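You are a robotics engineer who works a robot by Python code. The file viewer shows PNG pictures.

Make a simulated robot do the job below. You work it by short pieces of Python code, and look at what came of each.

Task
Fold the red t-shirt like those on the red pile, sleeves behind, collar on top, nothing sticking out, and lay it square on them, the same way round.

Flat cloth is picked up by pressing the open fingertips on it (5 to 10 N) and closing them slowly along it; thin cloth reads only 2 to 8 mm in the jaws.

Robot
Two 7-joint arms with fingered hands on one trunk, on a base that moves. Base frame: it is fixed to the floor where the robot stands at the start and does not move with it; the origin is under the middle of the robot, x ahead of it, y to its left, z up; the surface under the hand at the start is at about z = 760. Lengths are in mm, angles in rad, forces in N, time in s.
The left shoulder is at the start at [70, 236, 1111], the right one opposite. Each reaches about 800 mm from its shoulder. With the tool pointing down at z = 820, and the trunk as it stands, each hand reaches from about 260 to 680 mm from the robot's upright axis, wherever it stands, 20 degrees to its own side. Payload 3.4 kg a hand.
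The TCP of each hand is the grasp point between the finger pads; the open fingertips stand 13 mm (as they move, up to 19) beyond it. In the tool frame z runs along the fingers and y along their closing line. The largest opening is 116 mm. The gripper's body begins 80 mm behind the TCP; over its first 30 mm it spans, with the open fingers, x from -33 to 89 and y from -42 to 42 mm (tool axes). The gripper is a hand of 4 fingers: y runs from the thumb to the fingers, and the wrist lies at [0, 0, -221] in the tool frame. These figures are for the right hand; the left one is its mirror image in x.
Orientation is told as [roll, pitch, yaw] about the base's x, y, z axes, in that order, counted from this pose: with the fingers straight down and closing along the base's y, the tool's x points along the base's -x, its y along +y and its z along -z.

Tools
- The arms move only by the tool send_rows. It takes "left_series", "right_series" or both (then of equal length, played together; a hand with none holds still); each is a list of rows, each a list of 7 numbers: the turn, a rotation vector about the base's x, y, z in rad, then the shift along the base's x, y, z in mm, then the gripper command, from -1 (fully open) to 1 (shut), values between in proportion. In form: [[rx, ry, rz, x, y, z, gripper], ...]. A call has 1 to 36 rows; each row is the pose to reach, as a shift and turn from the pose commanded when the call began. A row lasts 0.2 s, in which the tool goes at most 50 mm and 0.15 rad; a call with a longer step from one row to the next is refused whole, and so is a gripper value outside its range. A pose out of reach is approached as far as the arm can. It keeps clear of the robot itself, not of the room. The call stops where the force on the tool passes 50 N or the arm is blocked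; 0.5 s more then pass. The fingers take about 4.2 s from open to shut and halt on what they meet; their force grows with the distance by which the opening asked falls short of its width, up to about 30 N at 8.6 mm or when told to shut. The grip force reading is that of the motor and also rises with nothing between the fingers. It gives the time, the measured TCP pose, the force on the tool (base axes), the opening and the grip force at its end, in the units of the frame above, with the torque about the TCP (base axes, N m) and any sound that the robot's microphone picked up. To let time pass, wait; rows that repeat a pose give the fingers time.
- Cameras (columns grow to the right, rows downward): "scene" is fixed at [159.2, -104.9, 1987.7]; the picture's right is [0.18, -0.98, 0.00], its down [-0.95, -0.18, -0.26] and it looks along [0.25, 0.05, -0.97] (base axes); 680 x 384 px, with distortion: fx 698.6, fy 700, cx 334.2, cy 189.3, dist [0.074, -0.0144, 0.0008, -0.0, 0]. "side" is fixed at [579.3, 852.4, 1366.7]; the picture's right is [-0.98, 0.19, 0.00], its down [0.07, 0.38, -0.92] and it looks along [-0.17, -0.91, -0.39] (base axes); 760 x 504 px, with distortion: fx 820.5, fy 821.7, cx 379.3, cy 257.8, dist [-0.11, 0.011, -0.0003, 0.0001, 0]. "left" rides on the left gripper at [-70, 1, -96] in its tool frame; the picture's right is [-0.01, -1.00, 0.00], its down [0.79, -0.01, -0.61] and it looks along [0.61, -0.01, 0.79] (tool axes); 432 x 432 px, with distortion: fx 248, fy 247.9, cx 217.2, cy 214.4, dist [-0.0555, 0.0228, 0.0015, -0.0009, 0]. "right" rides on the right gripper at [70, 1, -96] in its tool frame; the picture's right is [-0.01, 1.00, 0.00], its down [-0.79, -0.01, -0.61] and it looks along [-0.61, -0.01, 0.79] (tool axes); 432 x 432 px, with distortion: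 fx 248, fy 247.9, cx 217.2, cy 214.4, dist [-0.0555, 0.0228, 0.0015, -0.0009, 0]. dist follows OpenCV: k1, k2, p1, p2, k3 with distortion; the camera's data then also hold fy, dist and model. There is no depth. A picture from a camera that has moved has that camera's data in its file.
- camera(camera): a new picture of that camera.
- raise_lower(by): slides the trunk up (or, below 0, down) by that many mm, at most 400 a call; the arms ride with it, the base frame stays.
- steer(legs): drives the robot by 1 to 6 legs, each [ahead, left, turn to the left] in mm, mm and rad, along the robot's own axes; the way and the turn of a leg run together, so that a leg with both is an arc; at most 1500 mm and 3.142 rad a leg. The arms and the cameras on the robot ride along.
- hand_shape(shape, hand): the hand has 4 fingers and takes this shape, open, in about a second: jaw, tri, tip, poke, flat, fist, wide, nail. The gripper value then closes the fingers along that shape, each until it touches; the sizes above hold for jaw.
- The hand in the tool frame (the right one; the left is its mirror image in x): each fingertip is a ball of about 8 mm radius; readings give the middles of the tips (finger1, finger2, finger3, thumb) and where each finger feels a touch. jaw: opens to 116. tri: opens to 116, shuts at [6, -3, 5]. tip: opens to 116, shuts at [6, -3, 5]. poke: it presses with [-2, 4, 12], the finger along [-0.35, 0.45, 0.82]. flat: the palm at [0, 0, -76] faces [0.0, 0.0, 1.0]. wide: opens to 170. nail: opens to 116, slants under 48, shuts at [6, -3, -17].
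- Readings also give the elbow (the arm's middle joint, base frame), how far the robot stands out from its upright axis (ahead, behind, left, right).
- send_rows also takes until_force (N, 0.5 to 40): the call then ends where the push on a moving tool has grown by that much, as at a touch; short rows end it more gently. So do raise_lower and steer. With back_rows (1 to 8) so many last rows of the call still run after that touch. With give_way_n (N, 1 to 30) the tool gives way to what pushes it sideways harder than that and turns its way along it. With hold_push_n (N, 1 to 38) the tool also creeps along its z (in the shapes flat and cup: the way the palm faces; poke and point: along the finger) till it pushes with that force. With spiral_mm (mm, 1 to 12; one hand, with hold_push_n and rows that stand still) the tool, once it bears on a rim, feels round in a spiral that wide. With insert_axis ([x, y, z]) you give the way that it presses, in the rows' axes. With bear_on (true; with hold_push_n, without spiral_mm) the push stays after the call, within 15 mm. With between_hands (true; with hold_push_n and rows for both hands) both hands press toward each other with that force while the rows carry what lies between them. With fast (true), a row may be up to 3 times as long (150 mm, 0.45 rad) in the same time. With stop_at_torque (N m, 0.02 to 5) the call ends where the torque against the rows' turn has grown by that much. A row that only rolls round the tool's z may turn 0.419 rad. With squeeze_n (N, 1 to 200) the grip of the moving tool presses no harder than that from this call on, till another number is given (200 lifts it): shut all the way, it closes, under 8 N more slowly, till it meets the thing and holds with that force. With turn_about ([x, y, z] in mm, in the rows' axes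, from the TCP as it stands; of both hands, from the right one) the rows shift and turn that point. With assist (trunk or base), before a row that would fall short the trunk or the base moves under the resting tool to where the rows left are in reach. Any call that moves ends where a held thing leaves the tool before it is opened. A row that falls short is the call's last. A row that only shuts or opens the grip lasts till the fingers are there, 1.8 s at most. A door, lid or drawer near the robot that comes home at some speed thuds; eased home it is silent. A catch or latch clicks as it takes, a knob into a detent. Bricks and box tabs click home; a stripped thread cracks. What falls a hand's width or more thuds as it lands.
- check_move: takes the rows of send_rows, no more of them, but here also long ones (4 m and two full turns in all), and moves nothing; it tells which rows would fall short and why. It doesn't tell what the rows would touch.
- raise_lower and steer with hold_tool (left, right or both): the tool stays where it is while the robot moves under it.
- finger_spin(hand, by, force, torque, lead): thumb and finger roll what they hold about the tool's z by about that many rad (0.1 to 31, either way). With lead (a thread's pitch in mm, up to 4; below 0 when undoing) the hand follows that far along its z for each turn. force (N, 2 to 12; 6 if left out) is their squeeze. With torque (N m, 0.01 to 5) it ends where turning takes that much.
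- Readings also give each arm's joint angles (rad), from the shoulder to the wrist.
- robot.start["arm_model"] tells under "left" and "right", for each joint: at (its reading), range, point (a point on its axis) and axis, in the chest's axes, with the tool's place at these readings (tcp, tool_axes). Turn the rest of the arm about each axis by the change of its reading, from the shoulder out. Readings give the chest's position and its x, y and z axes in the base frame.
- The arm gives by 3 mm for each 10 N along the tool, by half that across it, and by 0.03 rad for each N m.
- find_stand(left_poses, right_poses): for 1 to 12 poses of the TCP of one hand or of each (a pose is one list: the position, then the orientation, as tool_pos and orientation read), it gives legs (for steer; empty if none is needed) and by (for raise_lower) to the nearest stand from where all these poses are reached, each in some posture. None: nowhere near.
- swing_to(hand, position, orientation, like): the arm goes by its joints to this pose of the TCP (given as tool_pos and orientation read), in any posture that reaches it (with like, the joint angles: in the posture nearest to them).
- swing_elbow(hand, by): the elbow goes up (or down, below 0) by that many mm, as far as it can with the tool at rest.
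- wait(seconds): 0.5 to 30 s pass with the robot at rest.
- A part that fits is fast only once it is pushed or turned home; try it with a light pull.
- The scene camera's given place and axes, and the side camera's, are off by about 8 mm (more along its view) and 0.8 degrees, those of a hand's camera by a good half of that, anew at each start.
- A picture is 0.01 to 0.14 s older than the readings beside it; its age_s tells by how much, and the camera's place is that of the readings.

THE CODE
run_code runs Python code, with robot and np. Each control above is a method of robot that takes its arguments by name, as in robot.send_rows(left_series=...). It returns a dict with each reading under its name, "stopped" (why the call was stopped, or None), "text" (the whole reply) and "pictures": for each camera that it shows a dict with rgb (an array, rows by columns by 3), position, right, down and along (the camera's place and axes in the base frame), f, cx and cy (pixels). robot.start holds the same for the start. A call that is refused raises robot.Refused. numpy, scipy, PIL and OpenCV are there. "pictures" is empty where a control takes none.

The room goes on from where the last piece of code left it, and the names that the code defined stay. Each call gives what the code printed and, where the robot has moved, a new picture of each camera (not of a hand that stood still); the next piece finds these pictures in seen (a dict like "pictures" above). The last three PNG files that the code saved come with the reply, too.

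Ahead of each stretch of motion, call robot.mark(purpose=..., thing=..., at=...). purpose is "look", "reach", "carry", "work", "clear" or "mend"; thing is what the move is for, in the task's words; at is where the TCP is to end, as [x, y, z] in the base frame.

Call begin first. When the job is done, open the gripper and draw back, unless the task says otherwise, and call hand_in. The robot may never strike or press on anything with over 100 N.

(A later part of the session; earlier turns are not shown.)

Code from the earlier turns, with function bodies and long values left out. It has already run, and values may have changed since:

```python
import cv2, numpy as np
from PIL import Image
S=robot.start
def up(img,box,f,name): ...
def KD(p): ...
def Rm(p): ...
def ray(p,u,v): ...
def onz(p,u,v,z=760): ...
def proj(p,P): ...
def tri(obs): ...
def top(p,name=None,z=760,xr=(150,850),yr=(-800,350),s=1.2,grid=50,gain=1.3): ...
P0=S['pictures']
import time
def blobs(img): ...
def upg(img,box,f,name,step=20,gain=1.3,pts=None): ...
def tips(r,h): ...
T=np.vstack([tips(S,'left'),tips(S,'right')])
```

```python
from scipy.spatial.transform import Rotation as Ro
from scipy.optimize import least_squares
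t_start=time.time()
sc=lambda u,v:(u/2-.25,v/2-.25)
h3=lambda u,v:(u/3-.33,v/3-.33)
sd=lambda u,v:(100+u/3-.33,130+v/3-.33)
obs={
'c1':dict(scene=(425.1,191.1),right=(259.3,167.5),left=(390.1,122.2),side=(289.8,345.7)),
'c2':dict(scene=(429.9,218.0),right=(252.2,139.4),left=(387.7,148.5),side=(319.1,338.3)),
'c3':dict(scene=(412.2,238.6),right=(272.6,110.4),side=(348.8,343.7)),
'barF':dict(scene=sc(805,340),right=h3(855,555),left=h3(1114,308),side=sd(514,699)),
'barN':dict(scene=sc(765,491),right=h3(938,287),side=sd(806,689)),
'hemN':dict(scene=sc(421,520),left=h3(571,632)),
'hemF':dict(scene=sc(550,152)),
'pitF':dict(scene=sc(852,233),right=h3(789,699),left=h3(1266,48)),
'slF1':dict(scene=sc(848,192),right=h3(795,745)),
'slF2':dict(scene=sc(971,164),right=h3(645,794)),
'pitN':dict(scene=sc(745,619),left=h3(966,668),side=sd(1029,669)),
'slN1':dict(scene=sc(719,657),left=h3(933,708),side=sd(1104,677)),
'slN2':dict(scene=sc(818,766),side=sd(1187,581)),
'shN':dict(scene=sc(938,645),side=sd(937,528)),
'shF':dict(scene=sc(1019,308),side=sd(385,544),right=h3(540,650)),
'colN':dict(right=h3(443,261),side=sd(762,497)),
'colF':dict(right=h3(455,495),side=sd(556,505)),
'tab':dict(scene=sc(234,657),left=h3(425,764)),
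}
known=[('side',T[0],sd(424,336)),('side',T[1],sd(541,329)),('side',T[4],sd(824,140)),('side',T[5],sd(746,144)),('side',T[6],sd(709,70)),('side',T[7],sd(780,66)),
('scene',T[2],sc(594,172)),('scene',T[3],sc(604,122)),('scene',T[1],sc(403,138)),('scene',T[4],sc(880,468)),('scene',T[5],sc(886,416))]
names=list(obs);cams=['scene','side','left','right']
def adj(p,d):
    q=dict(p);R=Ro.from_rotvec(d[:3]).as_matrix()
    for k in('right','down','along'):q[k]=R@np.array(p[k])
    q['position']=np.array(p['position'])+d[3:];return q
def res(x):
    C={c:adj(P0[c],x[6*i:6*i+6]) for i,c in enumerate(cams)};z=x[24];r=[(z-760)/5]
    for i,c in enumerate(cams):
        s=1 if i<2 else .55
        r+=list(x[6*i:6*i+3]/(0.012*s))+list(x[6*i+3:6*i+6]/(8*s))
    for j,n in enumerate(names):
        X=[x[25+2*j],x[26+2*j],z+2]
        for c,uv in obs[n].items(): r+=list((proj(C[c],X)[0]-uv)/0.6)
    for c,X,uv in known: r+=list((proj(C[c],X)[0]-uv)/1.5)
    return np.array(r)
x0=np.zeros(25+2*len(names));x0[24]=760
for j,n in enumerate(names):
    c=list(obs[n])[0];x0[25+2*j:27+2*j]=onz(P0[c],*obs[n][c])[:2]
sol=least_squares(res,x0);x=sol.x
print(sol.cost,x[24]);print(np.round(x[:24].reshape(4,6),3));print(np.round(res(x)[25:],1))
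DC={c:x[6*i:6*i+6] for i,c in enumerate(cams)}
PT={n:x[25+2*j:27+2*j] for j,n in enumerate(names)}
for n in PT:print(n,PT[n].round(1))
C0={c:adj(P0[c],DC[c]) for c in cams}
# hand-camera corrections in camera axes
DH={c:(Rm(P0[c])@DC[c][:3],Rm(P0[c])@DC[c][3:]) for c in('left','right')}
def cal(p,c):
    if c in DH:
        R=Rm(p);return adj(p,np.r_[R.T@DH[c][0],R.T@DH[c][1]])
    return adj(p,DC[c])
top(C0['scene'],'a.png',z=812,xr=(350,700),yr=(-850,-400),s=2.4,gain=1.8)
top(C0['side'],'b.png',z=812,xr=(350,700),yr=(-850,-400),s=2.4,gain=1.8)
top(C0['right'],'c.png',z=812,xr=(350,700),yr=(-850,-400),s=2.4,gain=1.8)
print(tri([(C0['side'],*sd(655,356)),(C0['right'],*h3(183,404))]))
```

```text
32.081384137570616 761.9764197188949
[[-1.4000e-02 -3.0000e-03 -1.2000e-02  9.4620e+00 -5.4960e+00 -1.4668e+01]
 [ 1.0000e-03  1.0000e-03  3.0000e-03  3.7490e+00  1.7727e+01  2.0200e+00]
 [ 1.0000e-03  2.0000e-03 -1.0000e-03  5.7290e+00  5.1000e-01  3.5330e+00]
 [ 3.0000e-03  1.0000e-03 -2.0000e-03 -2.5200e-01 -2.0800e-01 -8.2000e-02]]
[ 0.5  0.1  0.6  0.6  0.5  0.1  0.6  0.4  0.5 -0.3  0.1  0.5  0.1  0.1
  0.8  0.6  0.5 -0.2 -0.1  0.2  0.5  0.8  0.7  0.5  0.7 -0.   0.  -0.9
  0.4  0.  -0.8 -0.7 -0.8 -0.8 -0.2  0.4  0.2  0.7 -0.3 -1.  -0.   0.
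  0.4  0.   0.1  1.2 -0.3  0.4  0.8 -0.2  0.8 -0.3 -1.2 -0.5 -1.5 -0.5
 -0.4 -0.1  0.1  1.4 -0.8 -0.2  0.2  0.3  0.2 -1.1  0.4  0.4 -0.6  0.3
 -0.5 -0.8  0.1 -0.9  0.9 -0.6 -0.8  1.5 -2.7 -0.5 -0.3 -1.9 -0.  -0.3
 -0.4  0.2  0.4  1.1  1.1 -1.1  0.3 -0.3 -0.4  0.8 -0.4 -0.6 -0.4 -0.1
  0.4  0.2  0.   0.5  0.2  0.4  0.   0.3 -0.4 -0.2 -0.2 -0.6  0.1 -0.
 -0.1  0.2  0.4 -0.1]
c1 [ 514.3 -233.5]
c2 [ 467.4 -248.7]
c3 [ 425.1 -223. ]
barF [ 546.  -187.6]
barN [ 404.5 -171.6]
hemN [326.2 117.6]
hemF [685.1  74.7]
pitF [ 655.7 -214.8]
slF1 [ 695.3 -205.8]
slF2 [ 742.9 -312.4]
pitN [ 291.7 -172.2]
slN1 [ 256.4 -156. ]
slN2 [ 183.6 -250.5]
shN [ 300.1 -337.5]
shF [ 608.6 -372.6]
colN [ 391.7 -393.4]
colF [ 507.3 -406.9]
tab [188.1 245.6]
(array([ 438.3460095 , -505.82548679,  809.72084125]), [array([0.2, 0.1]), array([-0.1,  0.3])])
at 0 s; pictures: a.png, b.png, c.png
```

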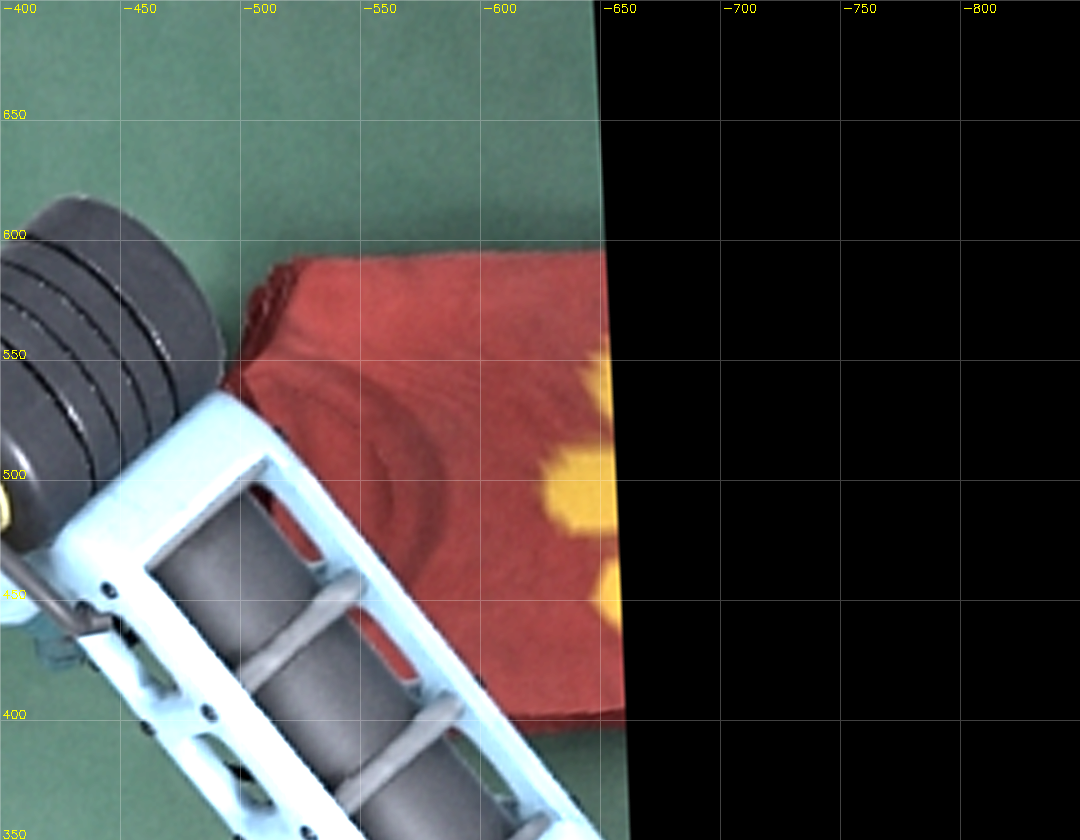

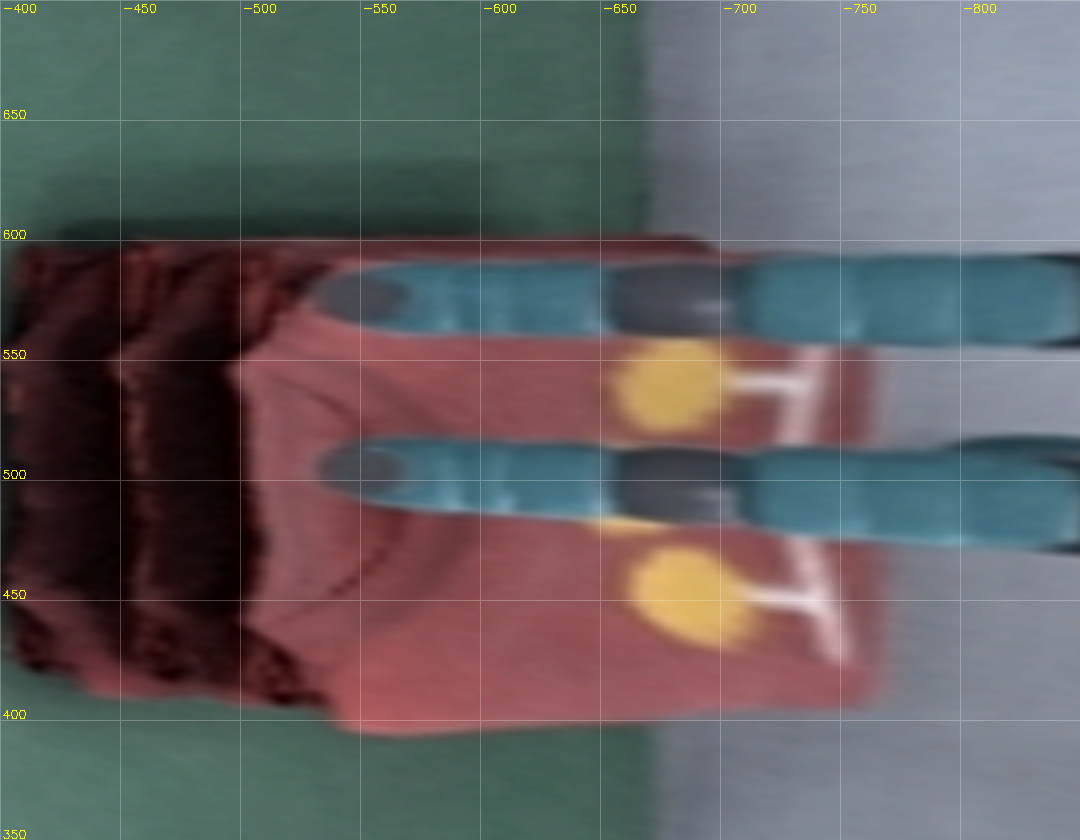

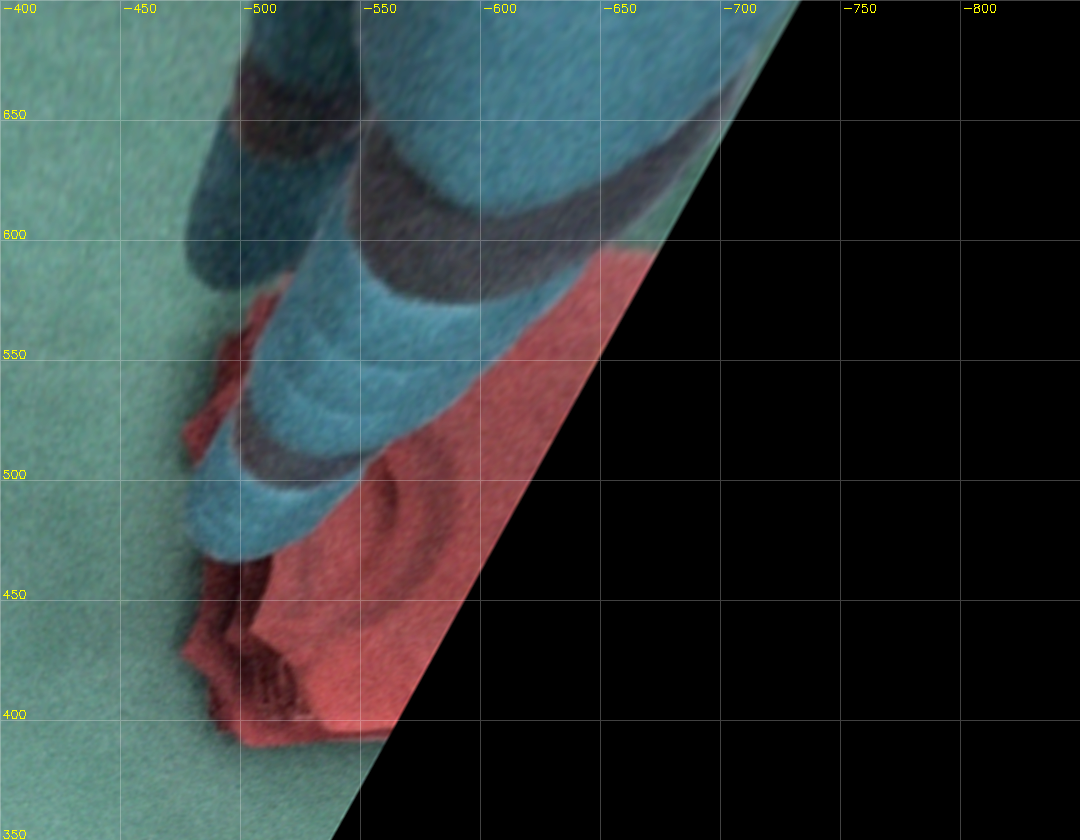

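```python
print('base plate',[onz(C0['scene'],*sc(u,v),z).round(0) for z in(200,300) for u,v in[(365,766),(410,692),(715,762),(449,745)]])
print('side table',[onz(C0['side'],u,v,762).round(0) for u,v in[(471,287),(620,278),(417,210),(131,229)]])
print('rail',[onz(C0['side'],u,v,720).round(0) for u,v in[(490,315),(655,299)]])
print('cup',onz(C0['side'],620,425,0).round(0))
print('col',[ (onz(C0['left'],*h3(u,v),z)).round(0) for u,v,z in[(618,767,600),(782,767,600),(607,1050,900),(832,1050,900)]])
print('wall rail',tri([(C0['side'],50,257)]*1+[(C0['side'],50,257)]) if 0 else [onz(C0['side'],u,v,z).round(0) for z in(1050,1100,1150) for u,v in[(50,257),(120,115),(76,120)]], [onz(C0['scene'],*sc(1320,8),z).round(0) for z in (1050,1100,1150)])
print('counter',tri([(C0['side'],654,430),(C0['scene'],*sc(165,622))]))
upg(P0['side']['rgb'],(440,200,760,504),3,'a.png',gain=2.0)
upg(P0['left']['rgb'],(100,230,432,432),4,'b.png',gain=1.0)
for nm,L,R in [('opt2',[[597,56,775,0,0,1.46],[300,70,780,0,0,1.46],[540,100,775,0,0,1.46]],[[550,-353,775,0,0,1.46],[300,-340,780,0,0,1.46],[645,-270,775,0,0,1.46]]),
               ('pile2',[[570,-520,830,0,0,0]],[[420,-520,830,0,0,0]]),('pile2far',[[570,-730,830,0,0,0]],[[420,-730,830,0,0,0]])]:
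    print(nm,robot.find_stand(left_poses=L,right_poses=R)['text'])
print(robot.find_stand(right_poses=[[498,-735,830,0,0,0]])['text'])
```

```text
base plate [array([ 98., 225., 200.]), array([191., 191., 200.]), array([ 174., -192.,  200.]), array([138., 130., 200.]), array([102., 206., 300.]), array([190., 174., 300.]), array([ 173., -188.,  300.]), array([140., 117., 300.])]
side table [array([ 181., -394.,  762.]), array([ -99., -382.,  762.]), array([ 183., -810.,  762.]), array([ 803., -803.,  762.])]
rail [array([ 154., -362.,  720.]), array([-168., -368.,  720.])]
cup [-481. -968.    0.]
col [array([ 13.,  97., 600.]), array([ 14., -89., 600.]), array([-14.,  96., 900.]), array([-14., -95., 900.])]
wall rail [array([ 775.,   59., 1050.]), array([ 773., -599., 1050.]), array([ 846., -578., 1050.]), array([ 745.,  186., 1100.]), array([ 743., -369., 1100.]), array([ 804., -350., 1100.]), array([ 715.,  313., 1150.]), array([ 713., -138., 1150.]), array([ 763., -123., 1150.])] [array([ 771., -499., 1050.]), array([ 738., -478., 1100.]), array([ 705., -457., 1150.])]
counter (array([198.09272263, 262.46213491, 906.04240542]), [array([-4.5, -0.1]), array([-2.2,  2.4])])
opt2 legs: [[75.0, -75.0, 0.0]]
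by: 100.0
pile2 legs: None
by: None
pile2far legs: None
by: None
legs: [[75.0, -75.0, 0.0], [0.0, 0.0, 0.262]]
by: 0.0
at 0 s; pictures: scene, side, a.png, b.png
```

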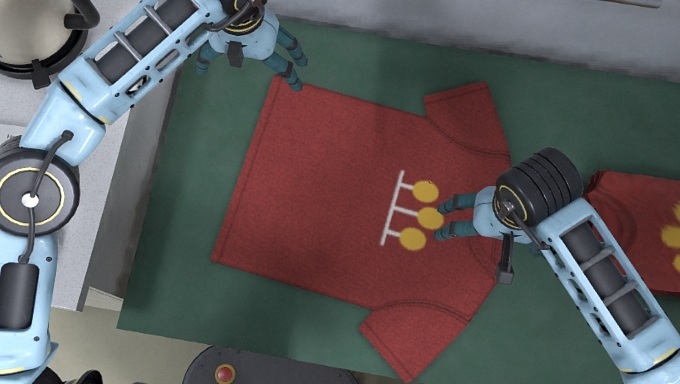

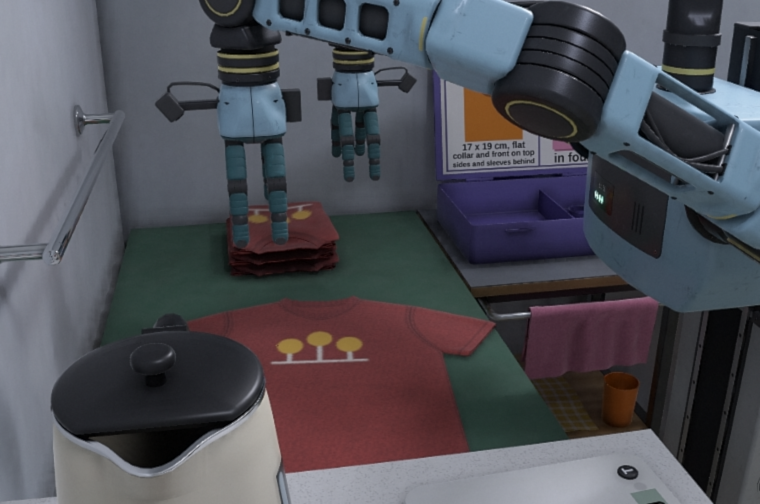

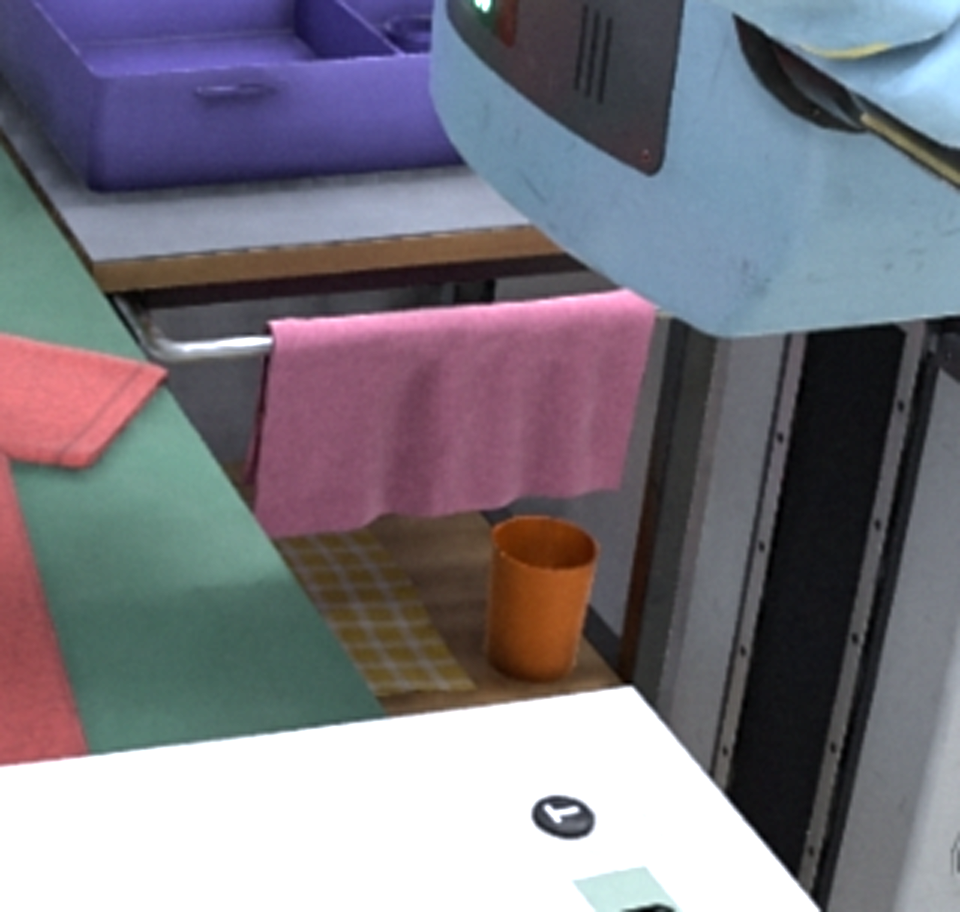

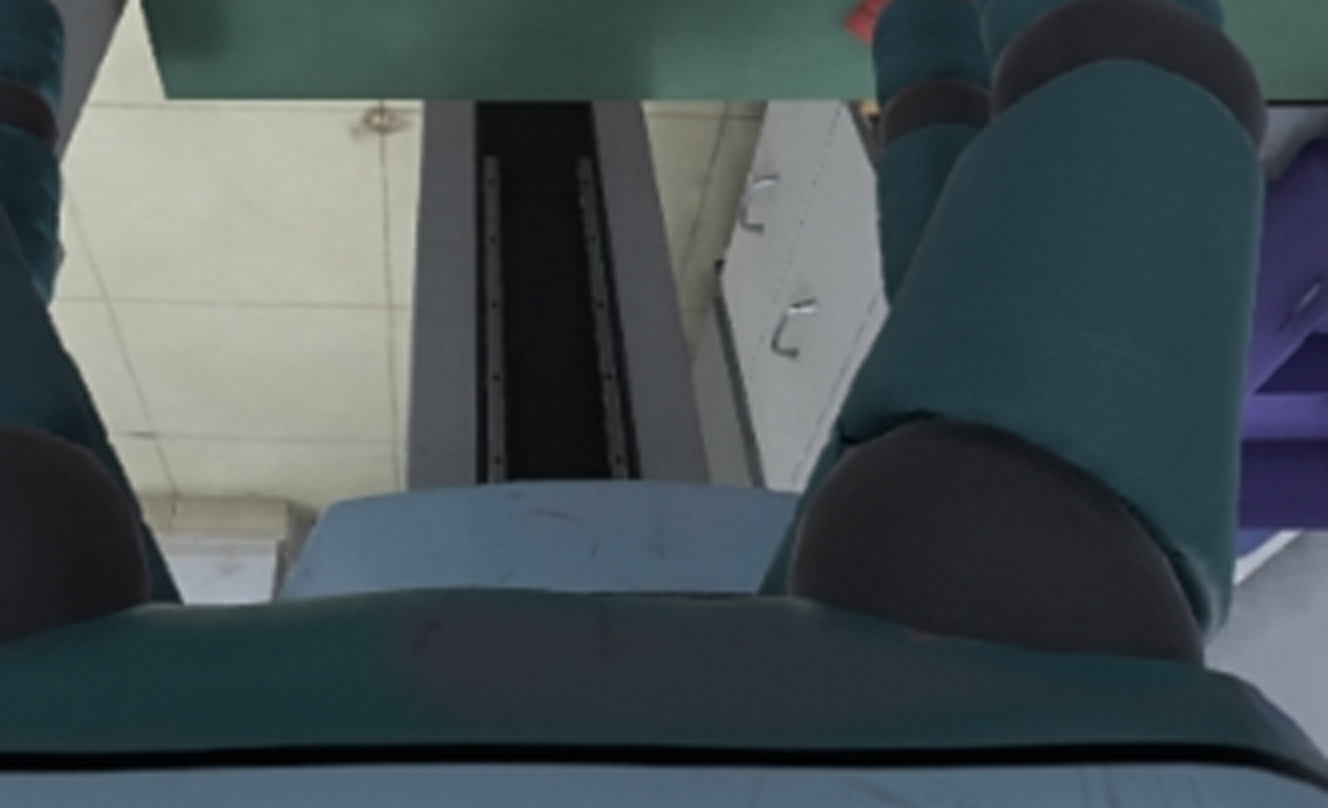

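```python
def fs(L=None,R=None):
    k={}
    if L:k['left_poses']=L
    if R:k['right_poses']=R
    r=robot.find_stand(**k);return r['legs'],r['by']
for x in(660,700,740,780,820):
    print('fwd',x,fs([[x,200,790,0,0,0]],[[x,-250,790,0,0,0]]))
for y in(-300,-380,-460,-520):
    print('left to',y,fs([[480,y,790,0,0,0]]), fs([[480,y,790,-0.6,0,0]]))
print(fs([[420,-530,830,-0.7,0,0]],[[575,-530,830,0,0,0]]))
print(fs([[575,-530,830,-0.7,0,0]],[[420,-530,830,0,0,0]]))
print(fs([[420,-730,830,-1.2,0,0]],[[575,-730,830,-0.7,0,0]]))
print(time.time()-t_start)
```

```text
fwd 660 ([[75.0, -75.0, 0.0]], -100.0)
fwd 700 (None, None)
fwd 740 (None, None)
fwd 780 (None, None)
fwd 820 (None, None)
left to -300 ([[75.0, -75.0, 0.0], [0.0, 0.0, -0.524]], 0.0) ([[75.0, -75.0, 0.0], [0.0, 0.0, -0.262]], 0.0)
left to -380 ([[0.0, -75.0, 0.0], [0.0, 0.0, -1.047]], 0.0) ([[75.0, -75.0, 0.0], [0.0, 0.0, -0.524]], 0.0)
left to -460 ([[75.0, -75.0, 0.0], [0.0, 0.0, -1.047]], -100.0) ([[0.0, 0.0, -1.047]], -100.0)
left to -520 ([[0.0, -75.0, 0.0], [0.0, 0.0, -1.571]], 0.0) ([[75.0, -75.0, 0.0], [0.0, 0.0, -1.047]], 0.0)
(None, None)
(None, None)
(None, None)
114.9580807685852
at 0 s; pictures: scene, side
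```

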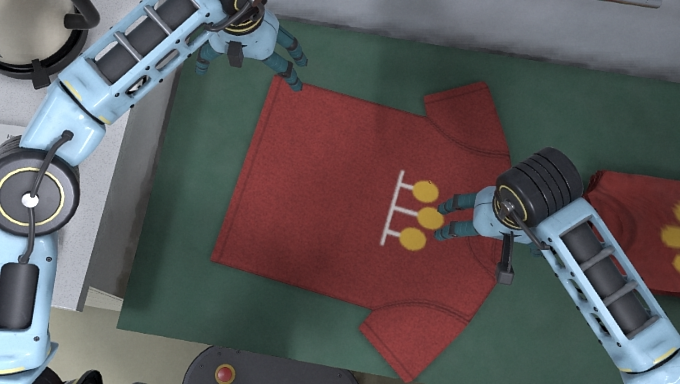

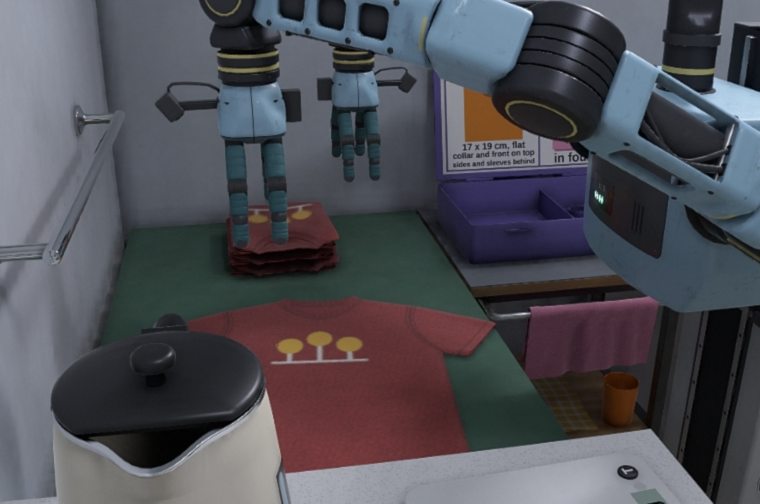

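```python
from scipy.interpolate import PchipInterpolator
from scipy.spatial.transform import Slerp
ST=dict(S)
G={'left':-1.,'right':-1.}
def upd(r):
    for k,v in r.items():
        if k!='pictures': ST[k]=v
    return r
def show(r,extra=()):
    print('stopped:',r['stopped'],'t',r.get('clock'))
    for h in('left','right'):
        if h+'_tool_pos' in r: print(' ',h,r[h+'_tool_pos'],r[h+'_orientation'],'F',r[h+'_contact_force'],'w',r[h+'_width'],'gf',r[h+'_grasp_force'],'elb',r.get(h+'_elbow'))
gw=lambda w:float(np.clip(1-w/58.,-1,1))
def RO(e): return e if isinstance(e,Ro) else Ro.from_euler('xyz',e)
def rows_from(h,poses):
    p0=np.array(ST[h+'_tool_pos']);R0=RO(ST[h+'_orientation'])
    return [list(map(float,np.r_[(RO(e)*R0.inv()).as_rotvec(),np.array(p)-p0,g])) for p,e,g in poses]
def path(h,wps,n,ease=True):
    """wps: list of (t in 0..1, pos, euler, grip); smooth curve from the present pose"""
    ts=[0]+[w[0] for w in wps]
    P=np.array([ST[h+'_tool_pos']]+[w[1] for w in wps],float)
    R0=RO(ST[h+'_orientation'])
    V=np.array([np.zeros(3)]+[(RO(w[2])*R0.inv()).as_rotvec() for w in wps])
    g=[G[h]]+[w[3] for w in wps]
    t=np.arange(1,n+1)/n
    if ease: t=0.5*t+0.5*(0.5-0.5*np.cos(np.pi*t))
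    f=lambda Y:PchipInterpolator(ts,Y,axis=0)(t)
    return [(p,Ro.from_rotvec(v)*R0,float(np.clip(q,-1,1))) for p,v,q in zip(f(P),f(V),np.interp(t,ts,g))]
def send(L=None,R=None,check=False,**kw):
    k={}
    if L is not None:k['left_series']=rows_from('left',L)
    if R is not None:k['right_series']=rows_from('right',R)
    if check:
        print(robot.check_move(**k)['text']);return
    r=upd(robot.send_rows(**k,**kw))
    if L is not None:G['left']=L[-1][2]
    if R is not None:G['right']=R[-1][2]
    show(r);return r
O=(PT['colN']+PT['colF'])/2; Hm=(PT['hemN']+PT['hemF'])/2
a=(Hm-O)/np.linalg.norm(Hm-O); b=np.array([a[1],-a[0]]); skew=np.arctan2(b[1],b[0])
gR=O+62*a+97*b; gL=O+468*a+97*b; yaw=np.pi/2+skew
print(gR,gL,yaw)
robot.mark(purpose='reach',thing='red t-shirt',at=[gL[0],gL[1],775])
r=upd(robot.steer(legs=[[75,-75,0]],hold_tool='left'));print(r['text'])
L=path('left',[(1,[*gL,850],[0,0,yaw],gw(50))],14);R=path('right',[(1,[*gR,850],[0,0,yaw],gw(50))],14)
send(L,R,check=True)
```

```text
[ 552.86797854 -349.47484861] [598.49556389  53.95311702] 1.4581751905141287
clock: 3.0
left_tool_pos: [561.5, 61.3, 1085.0]
left_orientation: [0.0, 0.002, 0.0]
left_contact_force: [1.0, 0.2, -0.1]
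left_ft_torque: [-0.04, 0.15, 0.01]
left_width: 115.9
left_grasp_force: 0.0
left_shape: jaw
left_fingertips: [[-18.9, 65.3, 4.9], [18.5, 66.7, 5.3], [19.3, -65.9, 5.3], [-19.0, -66.2, 4.4]]
left_joint angles: [2.311, 0.508, -1.99, 1.466, -0.944, 1.63, -0.731]
left_elbow: [340.0, 271.0, 1272.0]
right_tool_pos: [477.7, -375.8, 1029.6]
right_orientation: [0.0, 0.002, -0.002]
right_contact_force: [0.5, 0.1, 0.5]
right_ft_torque: [-0.01, 0.07, 0.01]
right_width: 115.9
right_grasp_force: 0.1
right_shape: jaw
right_fingertips: [[19.4, 66.0, 5.1], [-18.9, 65.8, 5.6], [-18.6, -65.4, 5.0], [18.6, -66.0, 4.8]]
right_joint angles: [2.484, 1.185, -2.15, 1.988, -1.173, 1.703, 2.304]
right_elbow: [235.0, -556.0, 1201.0]
trunk travel left (down, up): [-618.0, 322.0]
robot x, y, heading: [74.3, -78.0, 0.001]
stands out: [580.0, 260.0, 420.0, 550.0]
chest position: [78.5, -75.9, 1111.2]
chest axes: [[1.0, 0.0001, -0.0024], [-0.0001, 1.0, 0.0005], [0.0024, -0.0005, 1.0]]
every row is in reach
left fingertips at the last pose, as now bent (base frame): [[534.0, 81.0, 845.0], [530.0, 43.0, 845.0], [661.0, 28.0, 845.0], [665.0, 66.0, 845.0]]
right fingertips at the last pose, as now bent (base frame): [[484.0, -361.0, 846.0], [488.0, -323.0, 846.0], [620.0, -337.0, 846.0], [615.0, -375.0, 846.0]]
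at 3 s; pictures: scene, right, side
```

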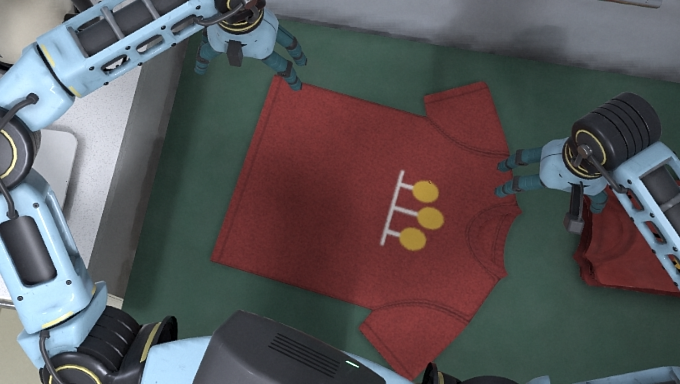

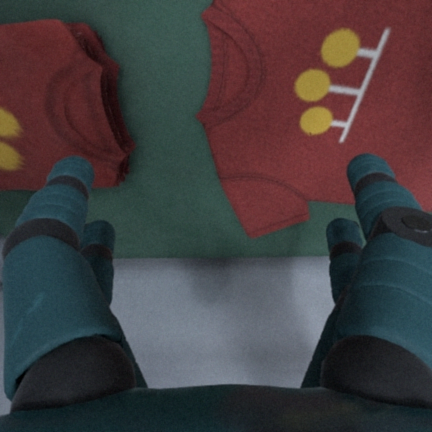

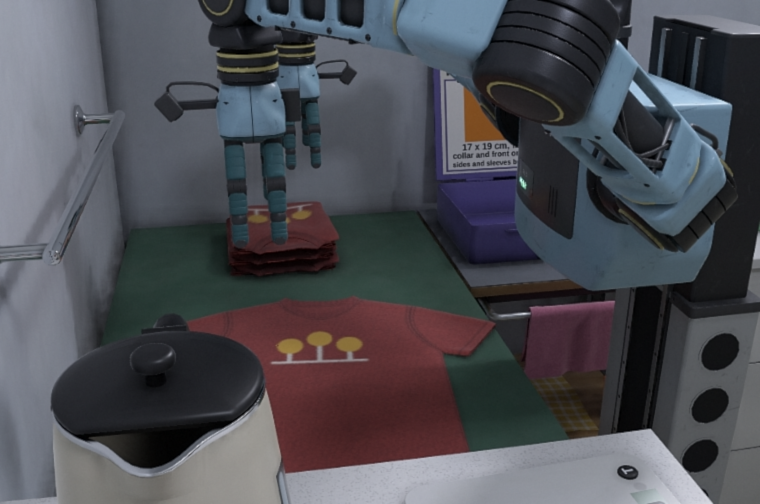

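```python
P1={k:cal(v,k) for k,v in seen.items()}
print('circles by right cam',[onz(P1['right'],*c,764)[:2].round(1) for c,n in blobs(seen['right']['rgb'])])
L=path('left',[(1,[*gL,835],[0,0,yaw],gw(50))],15);R=path('right',[(1,[*gR,835],[0,0,yaw],gw(50))],15)
r=send(L,R)
print(r['left_fingertips'],r['right_fingertips'],r['left_joint angles'],r['right_joint angles'])
def tipsB(h): return tips(ST,h)
def topm(p,name,marks=(),z=764,xr=(150,850),yr=(-800,350),s=1.2,**k):
    im=top(p,None,z=z,xr=xr,yr=yr,s=s,**k)
    for m in marks: cv2.drawMarker(im,(int((yr[1]-m[1])*s),int((xr[1]-m[0])*s)),(0,255,255),0,10,1)
    if name: Image.fromarray(im).save(name)
    return im
mk=list(PT.values())+list(tipsB('left'))+list(tipsB('right'))
topm(cal(r['pictures']['left'],'left'),'a.png',mk,xr=(400,800),yr=(-300,200),s=2)
topm(cal(r['pictures']['right'],'right'),'b.png',mk,xr=(350,750),yr=(-500,0),s=2)
```

```text
circles by right cam [array([ 425.1, -222.3]), array([ 467.2, -248.5]), array([ 514. , -233.6]), array([ 511.6, -683.3]), array([ 562.6, -709.7])]
stopped: None t 7.3
  left [598.1, 54.2, 835.3] [0.005, -0.003, 1.459] F [0.2, -0.1, -0.1] w 50.5 gf 0.1 elb [397.0, 252.0, 1177.0]
  right [552.5, -349.3, 835.8] [-0.002, -0.007, 1.459] F [0.1, 0.4, 0.7] w 50.3 gf 0.0 elb [317.0, -522.0, 1156.0]
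[[-18.8, 33.0, 4.3], [18.4, 33.1, 2.6], [19.4, -32.9, 4.3], [-19.0, -33.6, 4.2]] [[19.5, 34.3, 5.0], [-18.6, 33.7, 5.5], [-19.1, -34.0, 4.7], [19.3, -32.8, 4.4]] [1.894, 0.422, -2.199, 1.478, -1.201, 1.136, 0.768] [1.915, 0.963, -2.164, 1.782, -1.436, 1.227, 0.85]
Traceback (most recent call last):
  File "code8", line 14, in <module>
    topm(cal(r['pictures']['left'],'left'),'a.png',mk,xr=(400,800),yr=(-300,200),s=2)
             ~~~~~~~~~~~~~^^^^^^^^
KeyError: 'left'
at 7 s; pictures: scene, right, left, side
```

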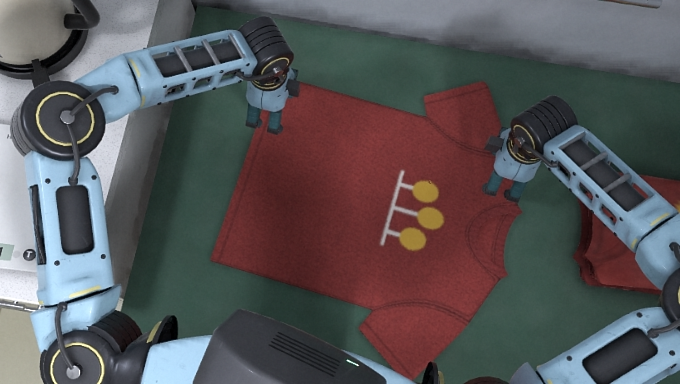

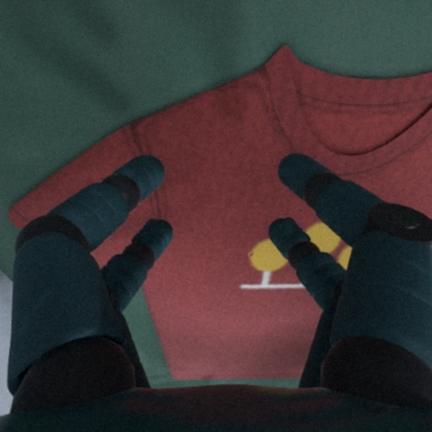

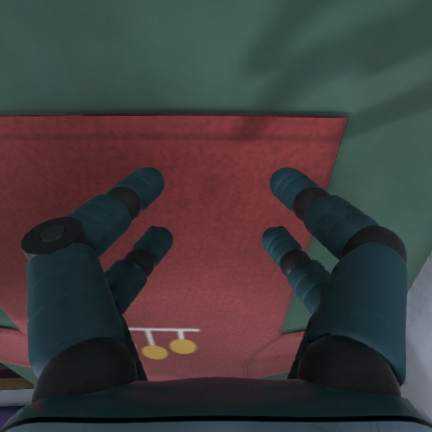

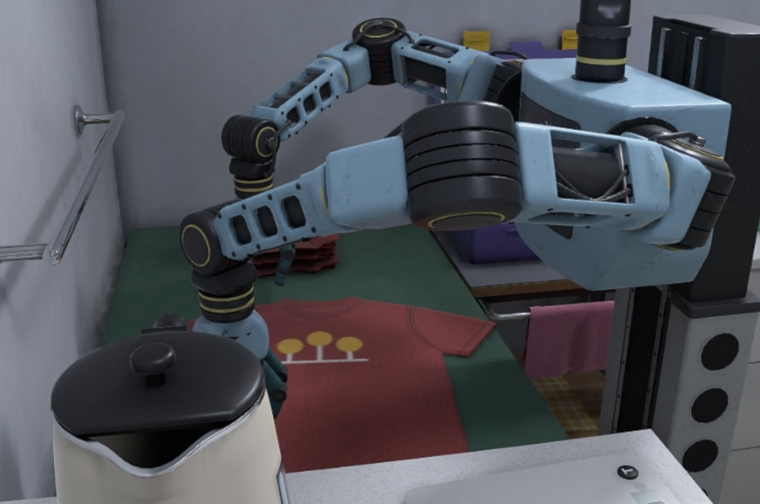

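```python
mk=list(PT.values())+list(tipsB('left'))+list(tipsB('right'))
topm(cal(seen['left'],'left'),'a.png',mk,xr=(400,800),yr=(-300,200),s=2)
topm(cal(seen['right'],'right'),'b.png',mk,xr=(350,750),yr=(-500,0),s=2,gain=2)
upg(seen['right']['rgb'],(100,20,432,220),4,'c.png',gain=2.2)
```

```text
at 7 s; pictures: a.png, b.png, c.png
```

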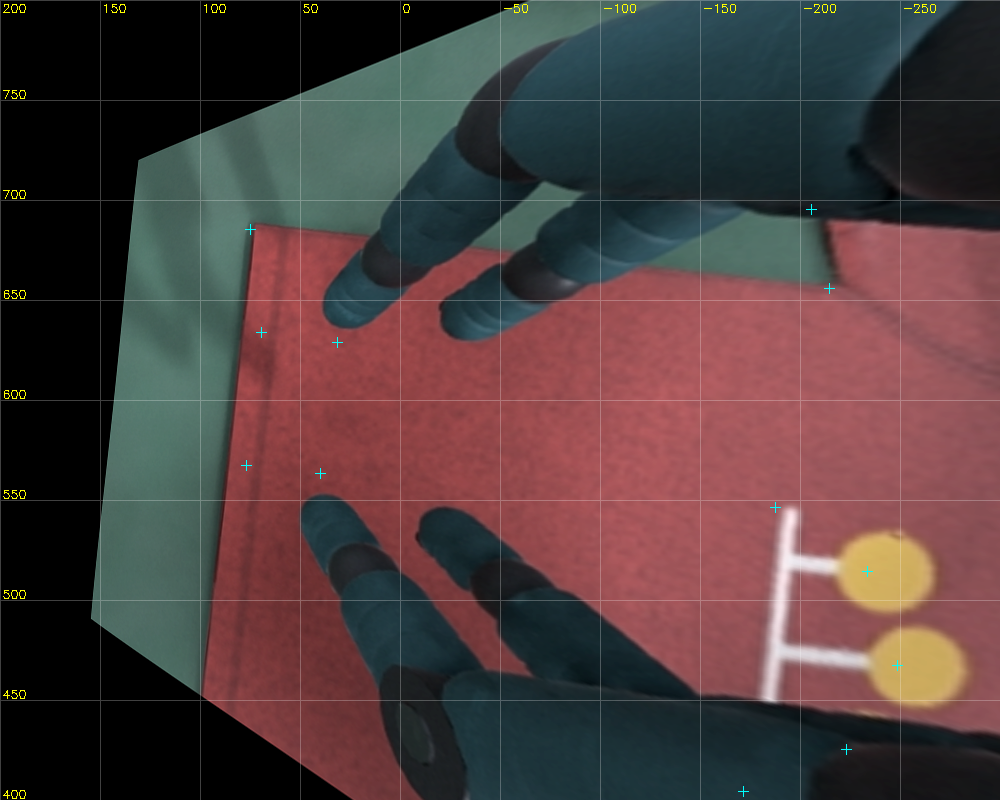

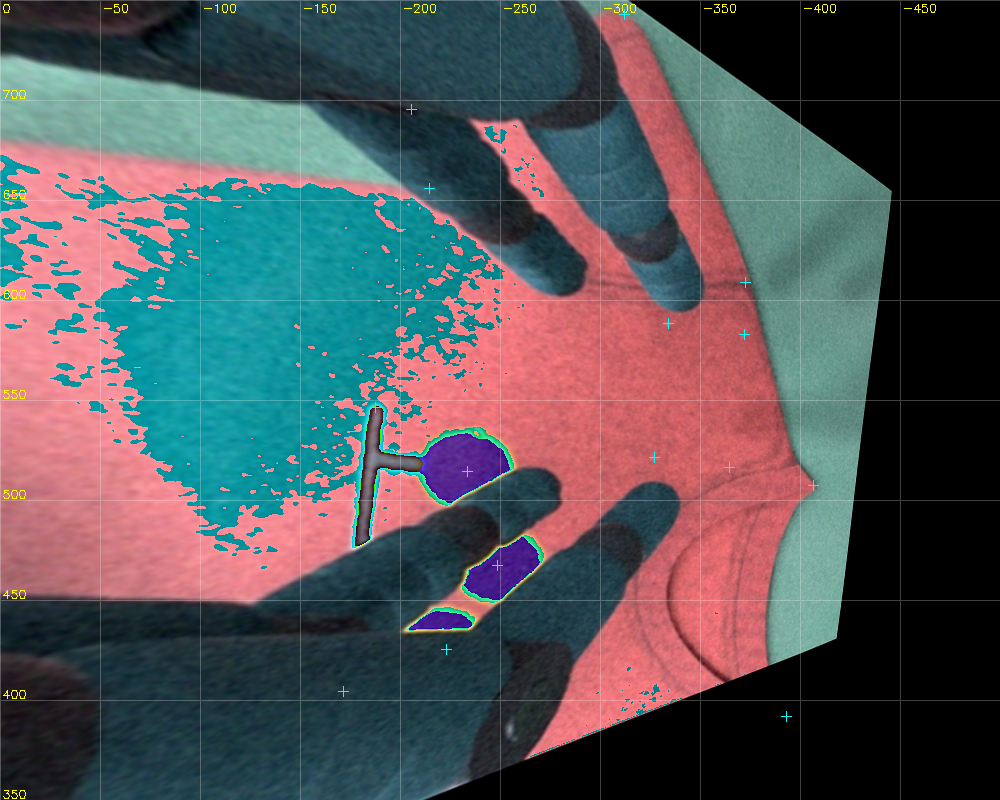

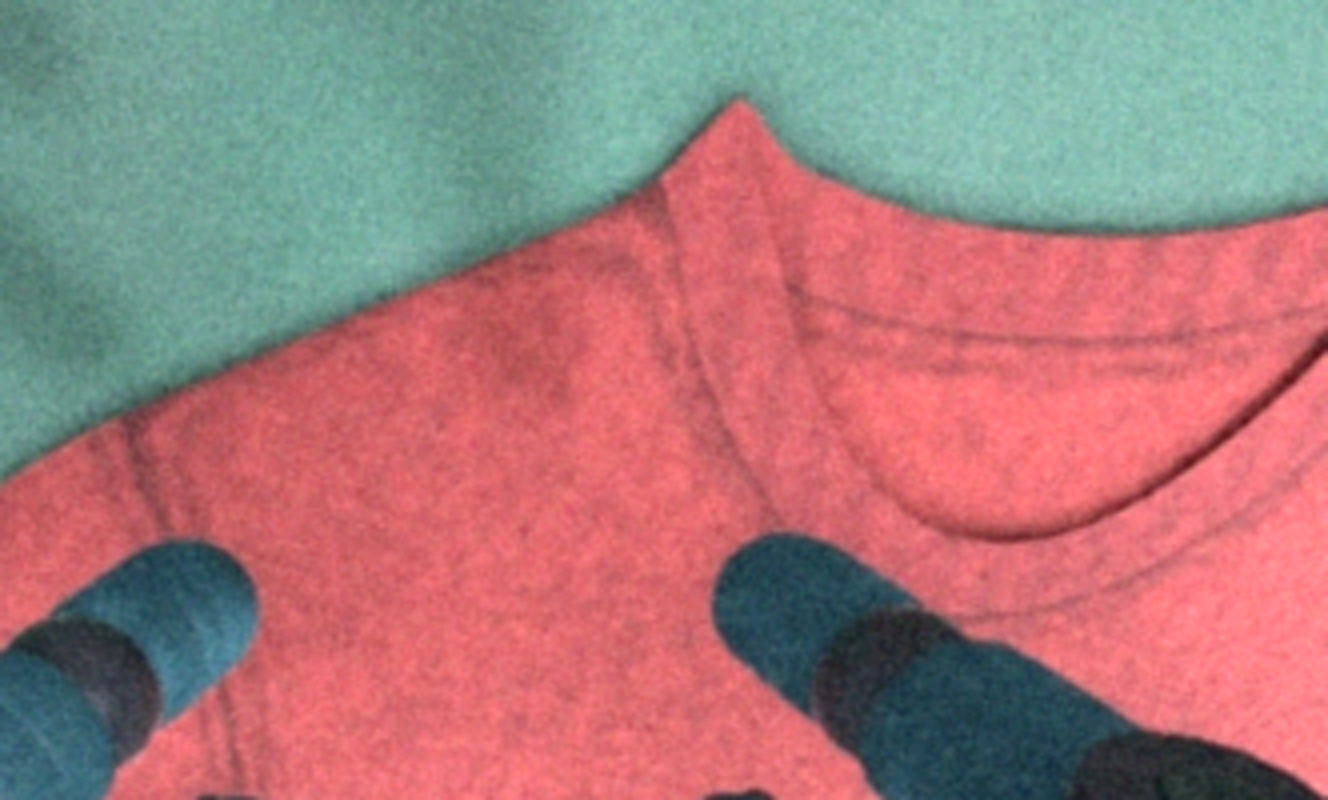

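```python
_top=top
def top(p,name=None,gain=1.3,**k): return _top(p,name,gain=float(gain),**k)
def here(h): return (np.array(ST[h+'_tool_pos']),RO(ST[h+'_orientation']),G[h])
def still(h,gs): 
    p,e,_=here(h);return [(p,e,g) for g in gs]
L=path('left',[(1,[*gL,785],[0,0,yaw],gw(50))],4);R=path('right',[(1,[*gR,785],[0,0,yaw],gw(50))],4)
r=send(L,R)
r=send(still('left',[gw(50)]*6),still('right',[gw(50)]*6),hold_push_n=7)
print(r['text'])
```

```text
stopped: None t 8.7
  left [598.1, 54.1, 784.8] [-0.005, 0.002, 1.459] F [0.1, 0.7, 0.3] w 50.5 gf 0.2 elb [404.0, 246.0, 1152.0]
  right [552.1, -349.1, 784.5] [0.005, 0.004, 1.459] F [0.1, 0.2, 0.4] w 50.3 gf 0.1 elb [330.0, -514.0, 1137.0]
stopped: None t 10.5
  left [597.6, 54.6, 774.6] [-0.004, 0.002, 1.459] F [0.6, 1.9, 6.7] w 50.0 gf 0.0 elb [406.0, 243.0, 1145.0]
  right [552.1, -349.0, 774.4] [0.002, 0.003, 1.459] F [-0.4, -1.0, 4.5] w 51.0 gf 0.1 elb [333.0, -512.0, 1133.0]
clock: 10.5
left_tool_pos: [597.6, 54.6, 774.6]
left_orientation: [-0.004, 0.002, 1.459]
left_contact_force: [0.6, 1.9, 6.7]
left_mean force: [0.28, 0.62, 1.94]
left_ft_torque: [0.04, 0.21, -0.01]
left_width: 50.0
left_grasp_force: 0.0
left_shape: jaw
left_fingertips: [[-19.0, 32.5, 4.5], [18.4, 33.1, 2.6], [19.4, -32.9, 4.3], [-19.0, -33.1, 5.4]]
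left_joint angles: [1.766, 0.387, -2.234, 1.421, -1.267, 1.028, 0.775]
left_elbow: [406.0, 243.0, 1145.0]
right_tool_pos: [552.1, -349.0, 774.4]
right_orientation: [0.002, 0.003, 1.459]
right_contact_force: [-0.4, -1.0, 4.5]
right_mean force: [-0.02, -0.09, 2.05]
right_ft_torque: [-0.02, 0.0, 0.0]
right_width: 51.0
right_grasp_force: 0.1
right_shape: jaw
right_fingertips: [[19.3, 33.0, 4.0], [-18.6, 32.8, 3.7], [-19.6, -33.5, 4.0], [19.3, -32.8, 4.4]]
right_joint angles: [1.773, 0.904, -2.19, 1.71, -1.504, 1.101, 0.864]
right_elbow: [333.0, -512.0, 1133.0]
left joints allow a turn about the tool's z of: [3.665, -2.269]
right joints allow a turn about the tool's z of: [2.094, -3.84]
trunk travel left (down, up): [-618.0, 322.0]
robot x, y, heading: [74.2, -78.0, 0.001]
stands out: [590.0, 260.0, 400.0, 510.0]
chest position: [77.8, -75.8, 1111.5]
chest axes: [[1.0, 0.0001, -0.0017], [-0.0001, 1.0, 0.0005], [0.0017, -0.0005, 1.0]]
at 11 s; pictures: scene, right, left, side
```

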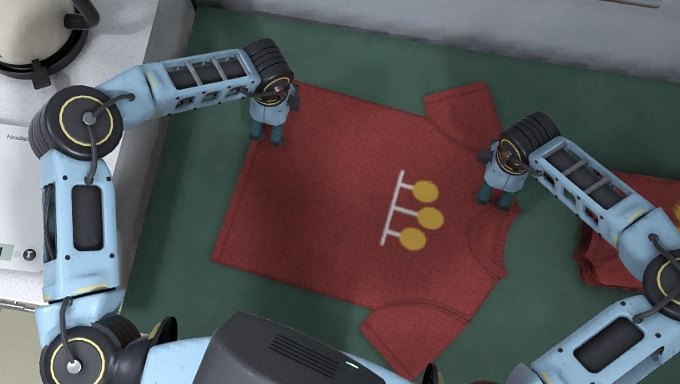

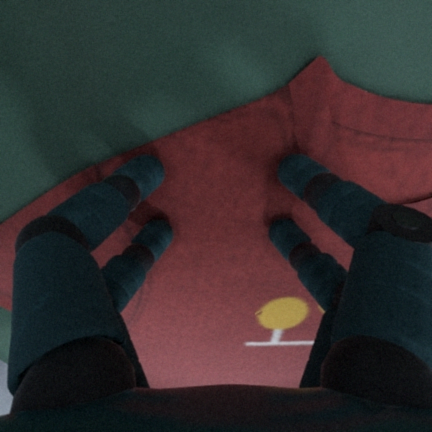

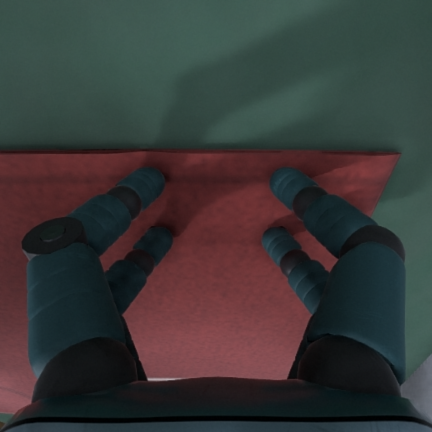

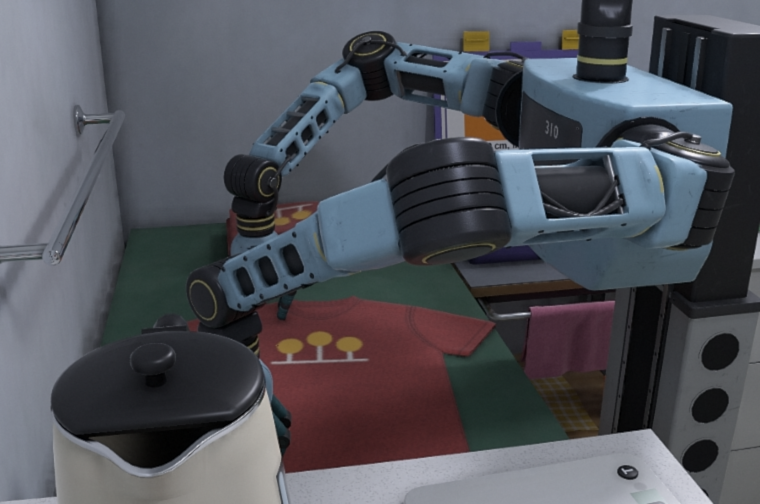

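```python
gs=[gw(50)]*2+list(np.linspace(gw(50),1,13)[1:])+[1,1]
r=send(still('left',gs),still('right',gs),hold_push_n=8)
print(r['text'])
```

```text
stopped: None t 17.8
  left [597.9, 54.5, 772.5] [-0.009, 0.003, 1.459] F [1.1, -0.4, 8.0] w 11.3 gf 30.0 elb [406.0, 244.0, 1144.0]
  right [552.5, -349.0, 773.0] [0.002, 0.002, 1.459] F [0.9, 0.3, 7.5] w 10.4 gf 30.3 elb [333.0, -512.0, 1132.0]
clock: 17.8
left_tool_pos: [597.9, 54.5, 772.5]
left_orientation: [-0.009, 0.003, 1.459]
left_contact_force: [1.1, -0.4, 8.0]
left_mean force: [0.73, -0.26, 7.54]
left_ft_torque: [-0.05, -0.01, -0.02]
left_width: 11.3
left_grasp_force: 30.0
left_shape: jaw
left_fingertips: [[-18.9, 7.3, 1.9], [19.0, 8.4, 2.1], [18.8, -8.2, 2.0], [-17.8, -8.5, 2.5]]
left_joint angles: [1.761, 0.389, -2.234, 1.421, -1.274, 1.019, 0.777]
left_elbow: [406.0, 244.0, 1144.0]
right_tool_pos: [552.5, -349.0, 773.0]
right_orientation: [0.002, 0.002, 1.459]
right_contact_force: [0.9, 0.3, 7.5]
right_mean force: [0.21, 0.17, 7.64]
right_ft_torque: [0.02, 0.0, -0.03]
right_width: 10.4
right_grasp_force: 30.3
right_shape: jaw
right_fingertips: [[18.8, 6.5, 1.9], [-18.9, 7.8, 3.2], [-19.0, -8.5, 1.7], [19.3, -10.3, 2.3]]
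right_joint angles: [1.766, 0.904, -2.187, 1.705, -1.506, 1.101, 0.862]
right_elbow: [333.0, -512.0, 1132.0]
left joints allow a turn about the tool's z of: [3.665, -2.269]
right joints allow a turn about the tool's z of: [2.094, -3.84]
trunk travel left (down, up): [-618.0, 322.0]
robot x, y, heading: [74.3, -78.0, 0.001]
stands out: [580.0, 260.0, 400.0, 510.0]
chest position: [77.6, -75.9, 1111.4]
chest axes: [[1.0, 0.0, -0.0015], [0.0, 1.0, 0.0005], [0.0015, -0.0005, 1.0]]
at 18 s; pictures: scene, right, left, side
```

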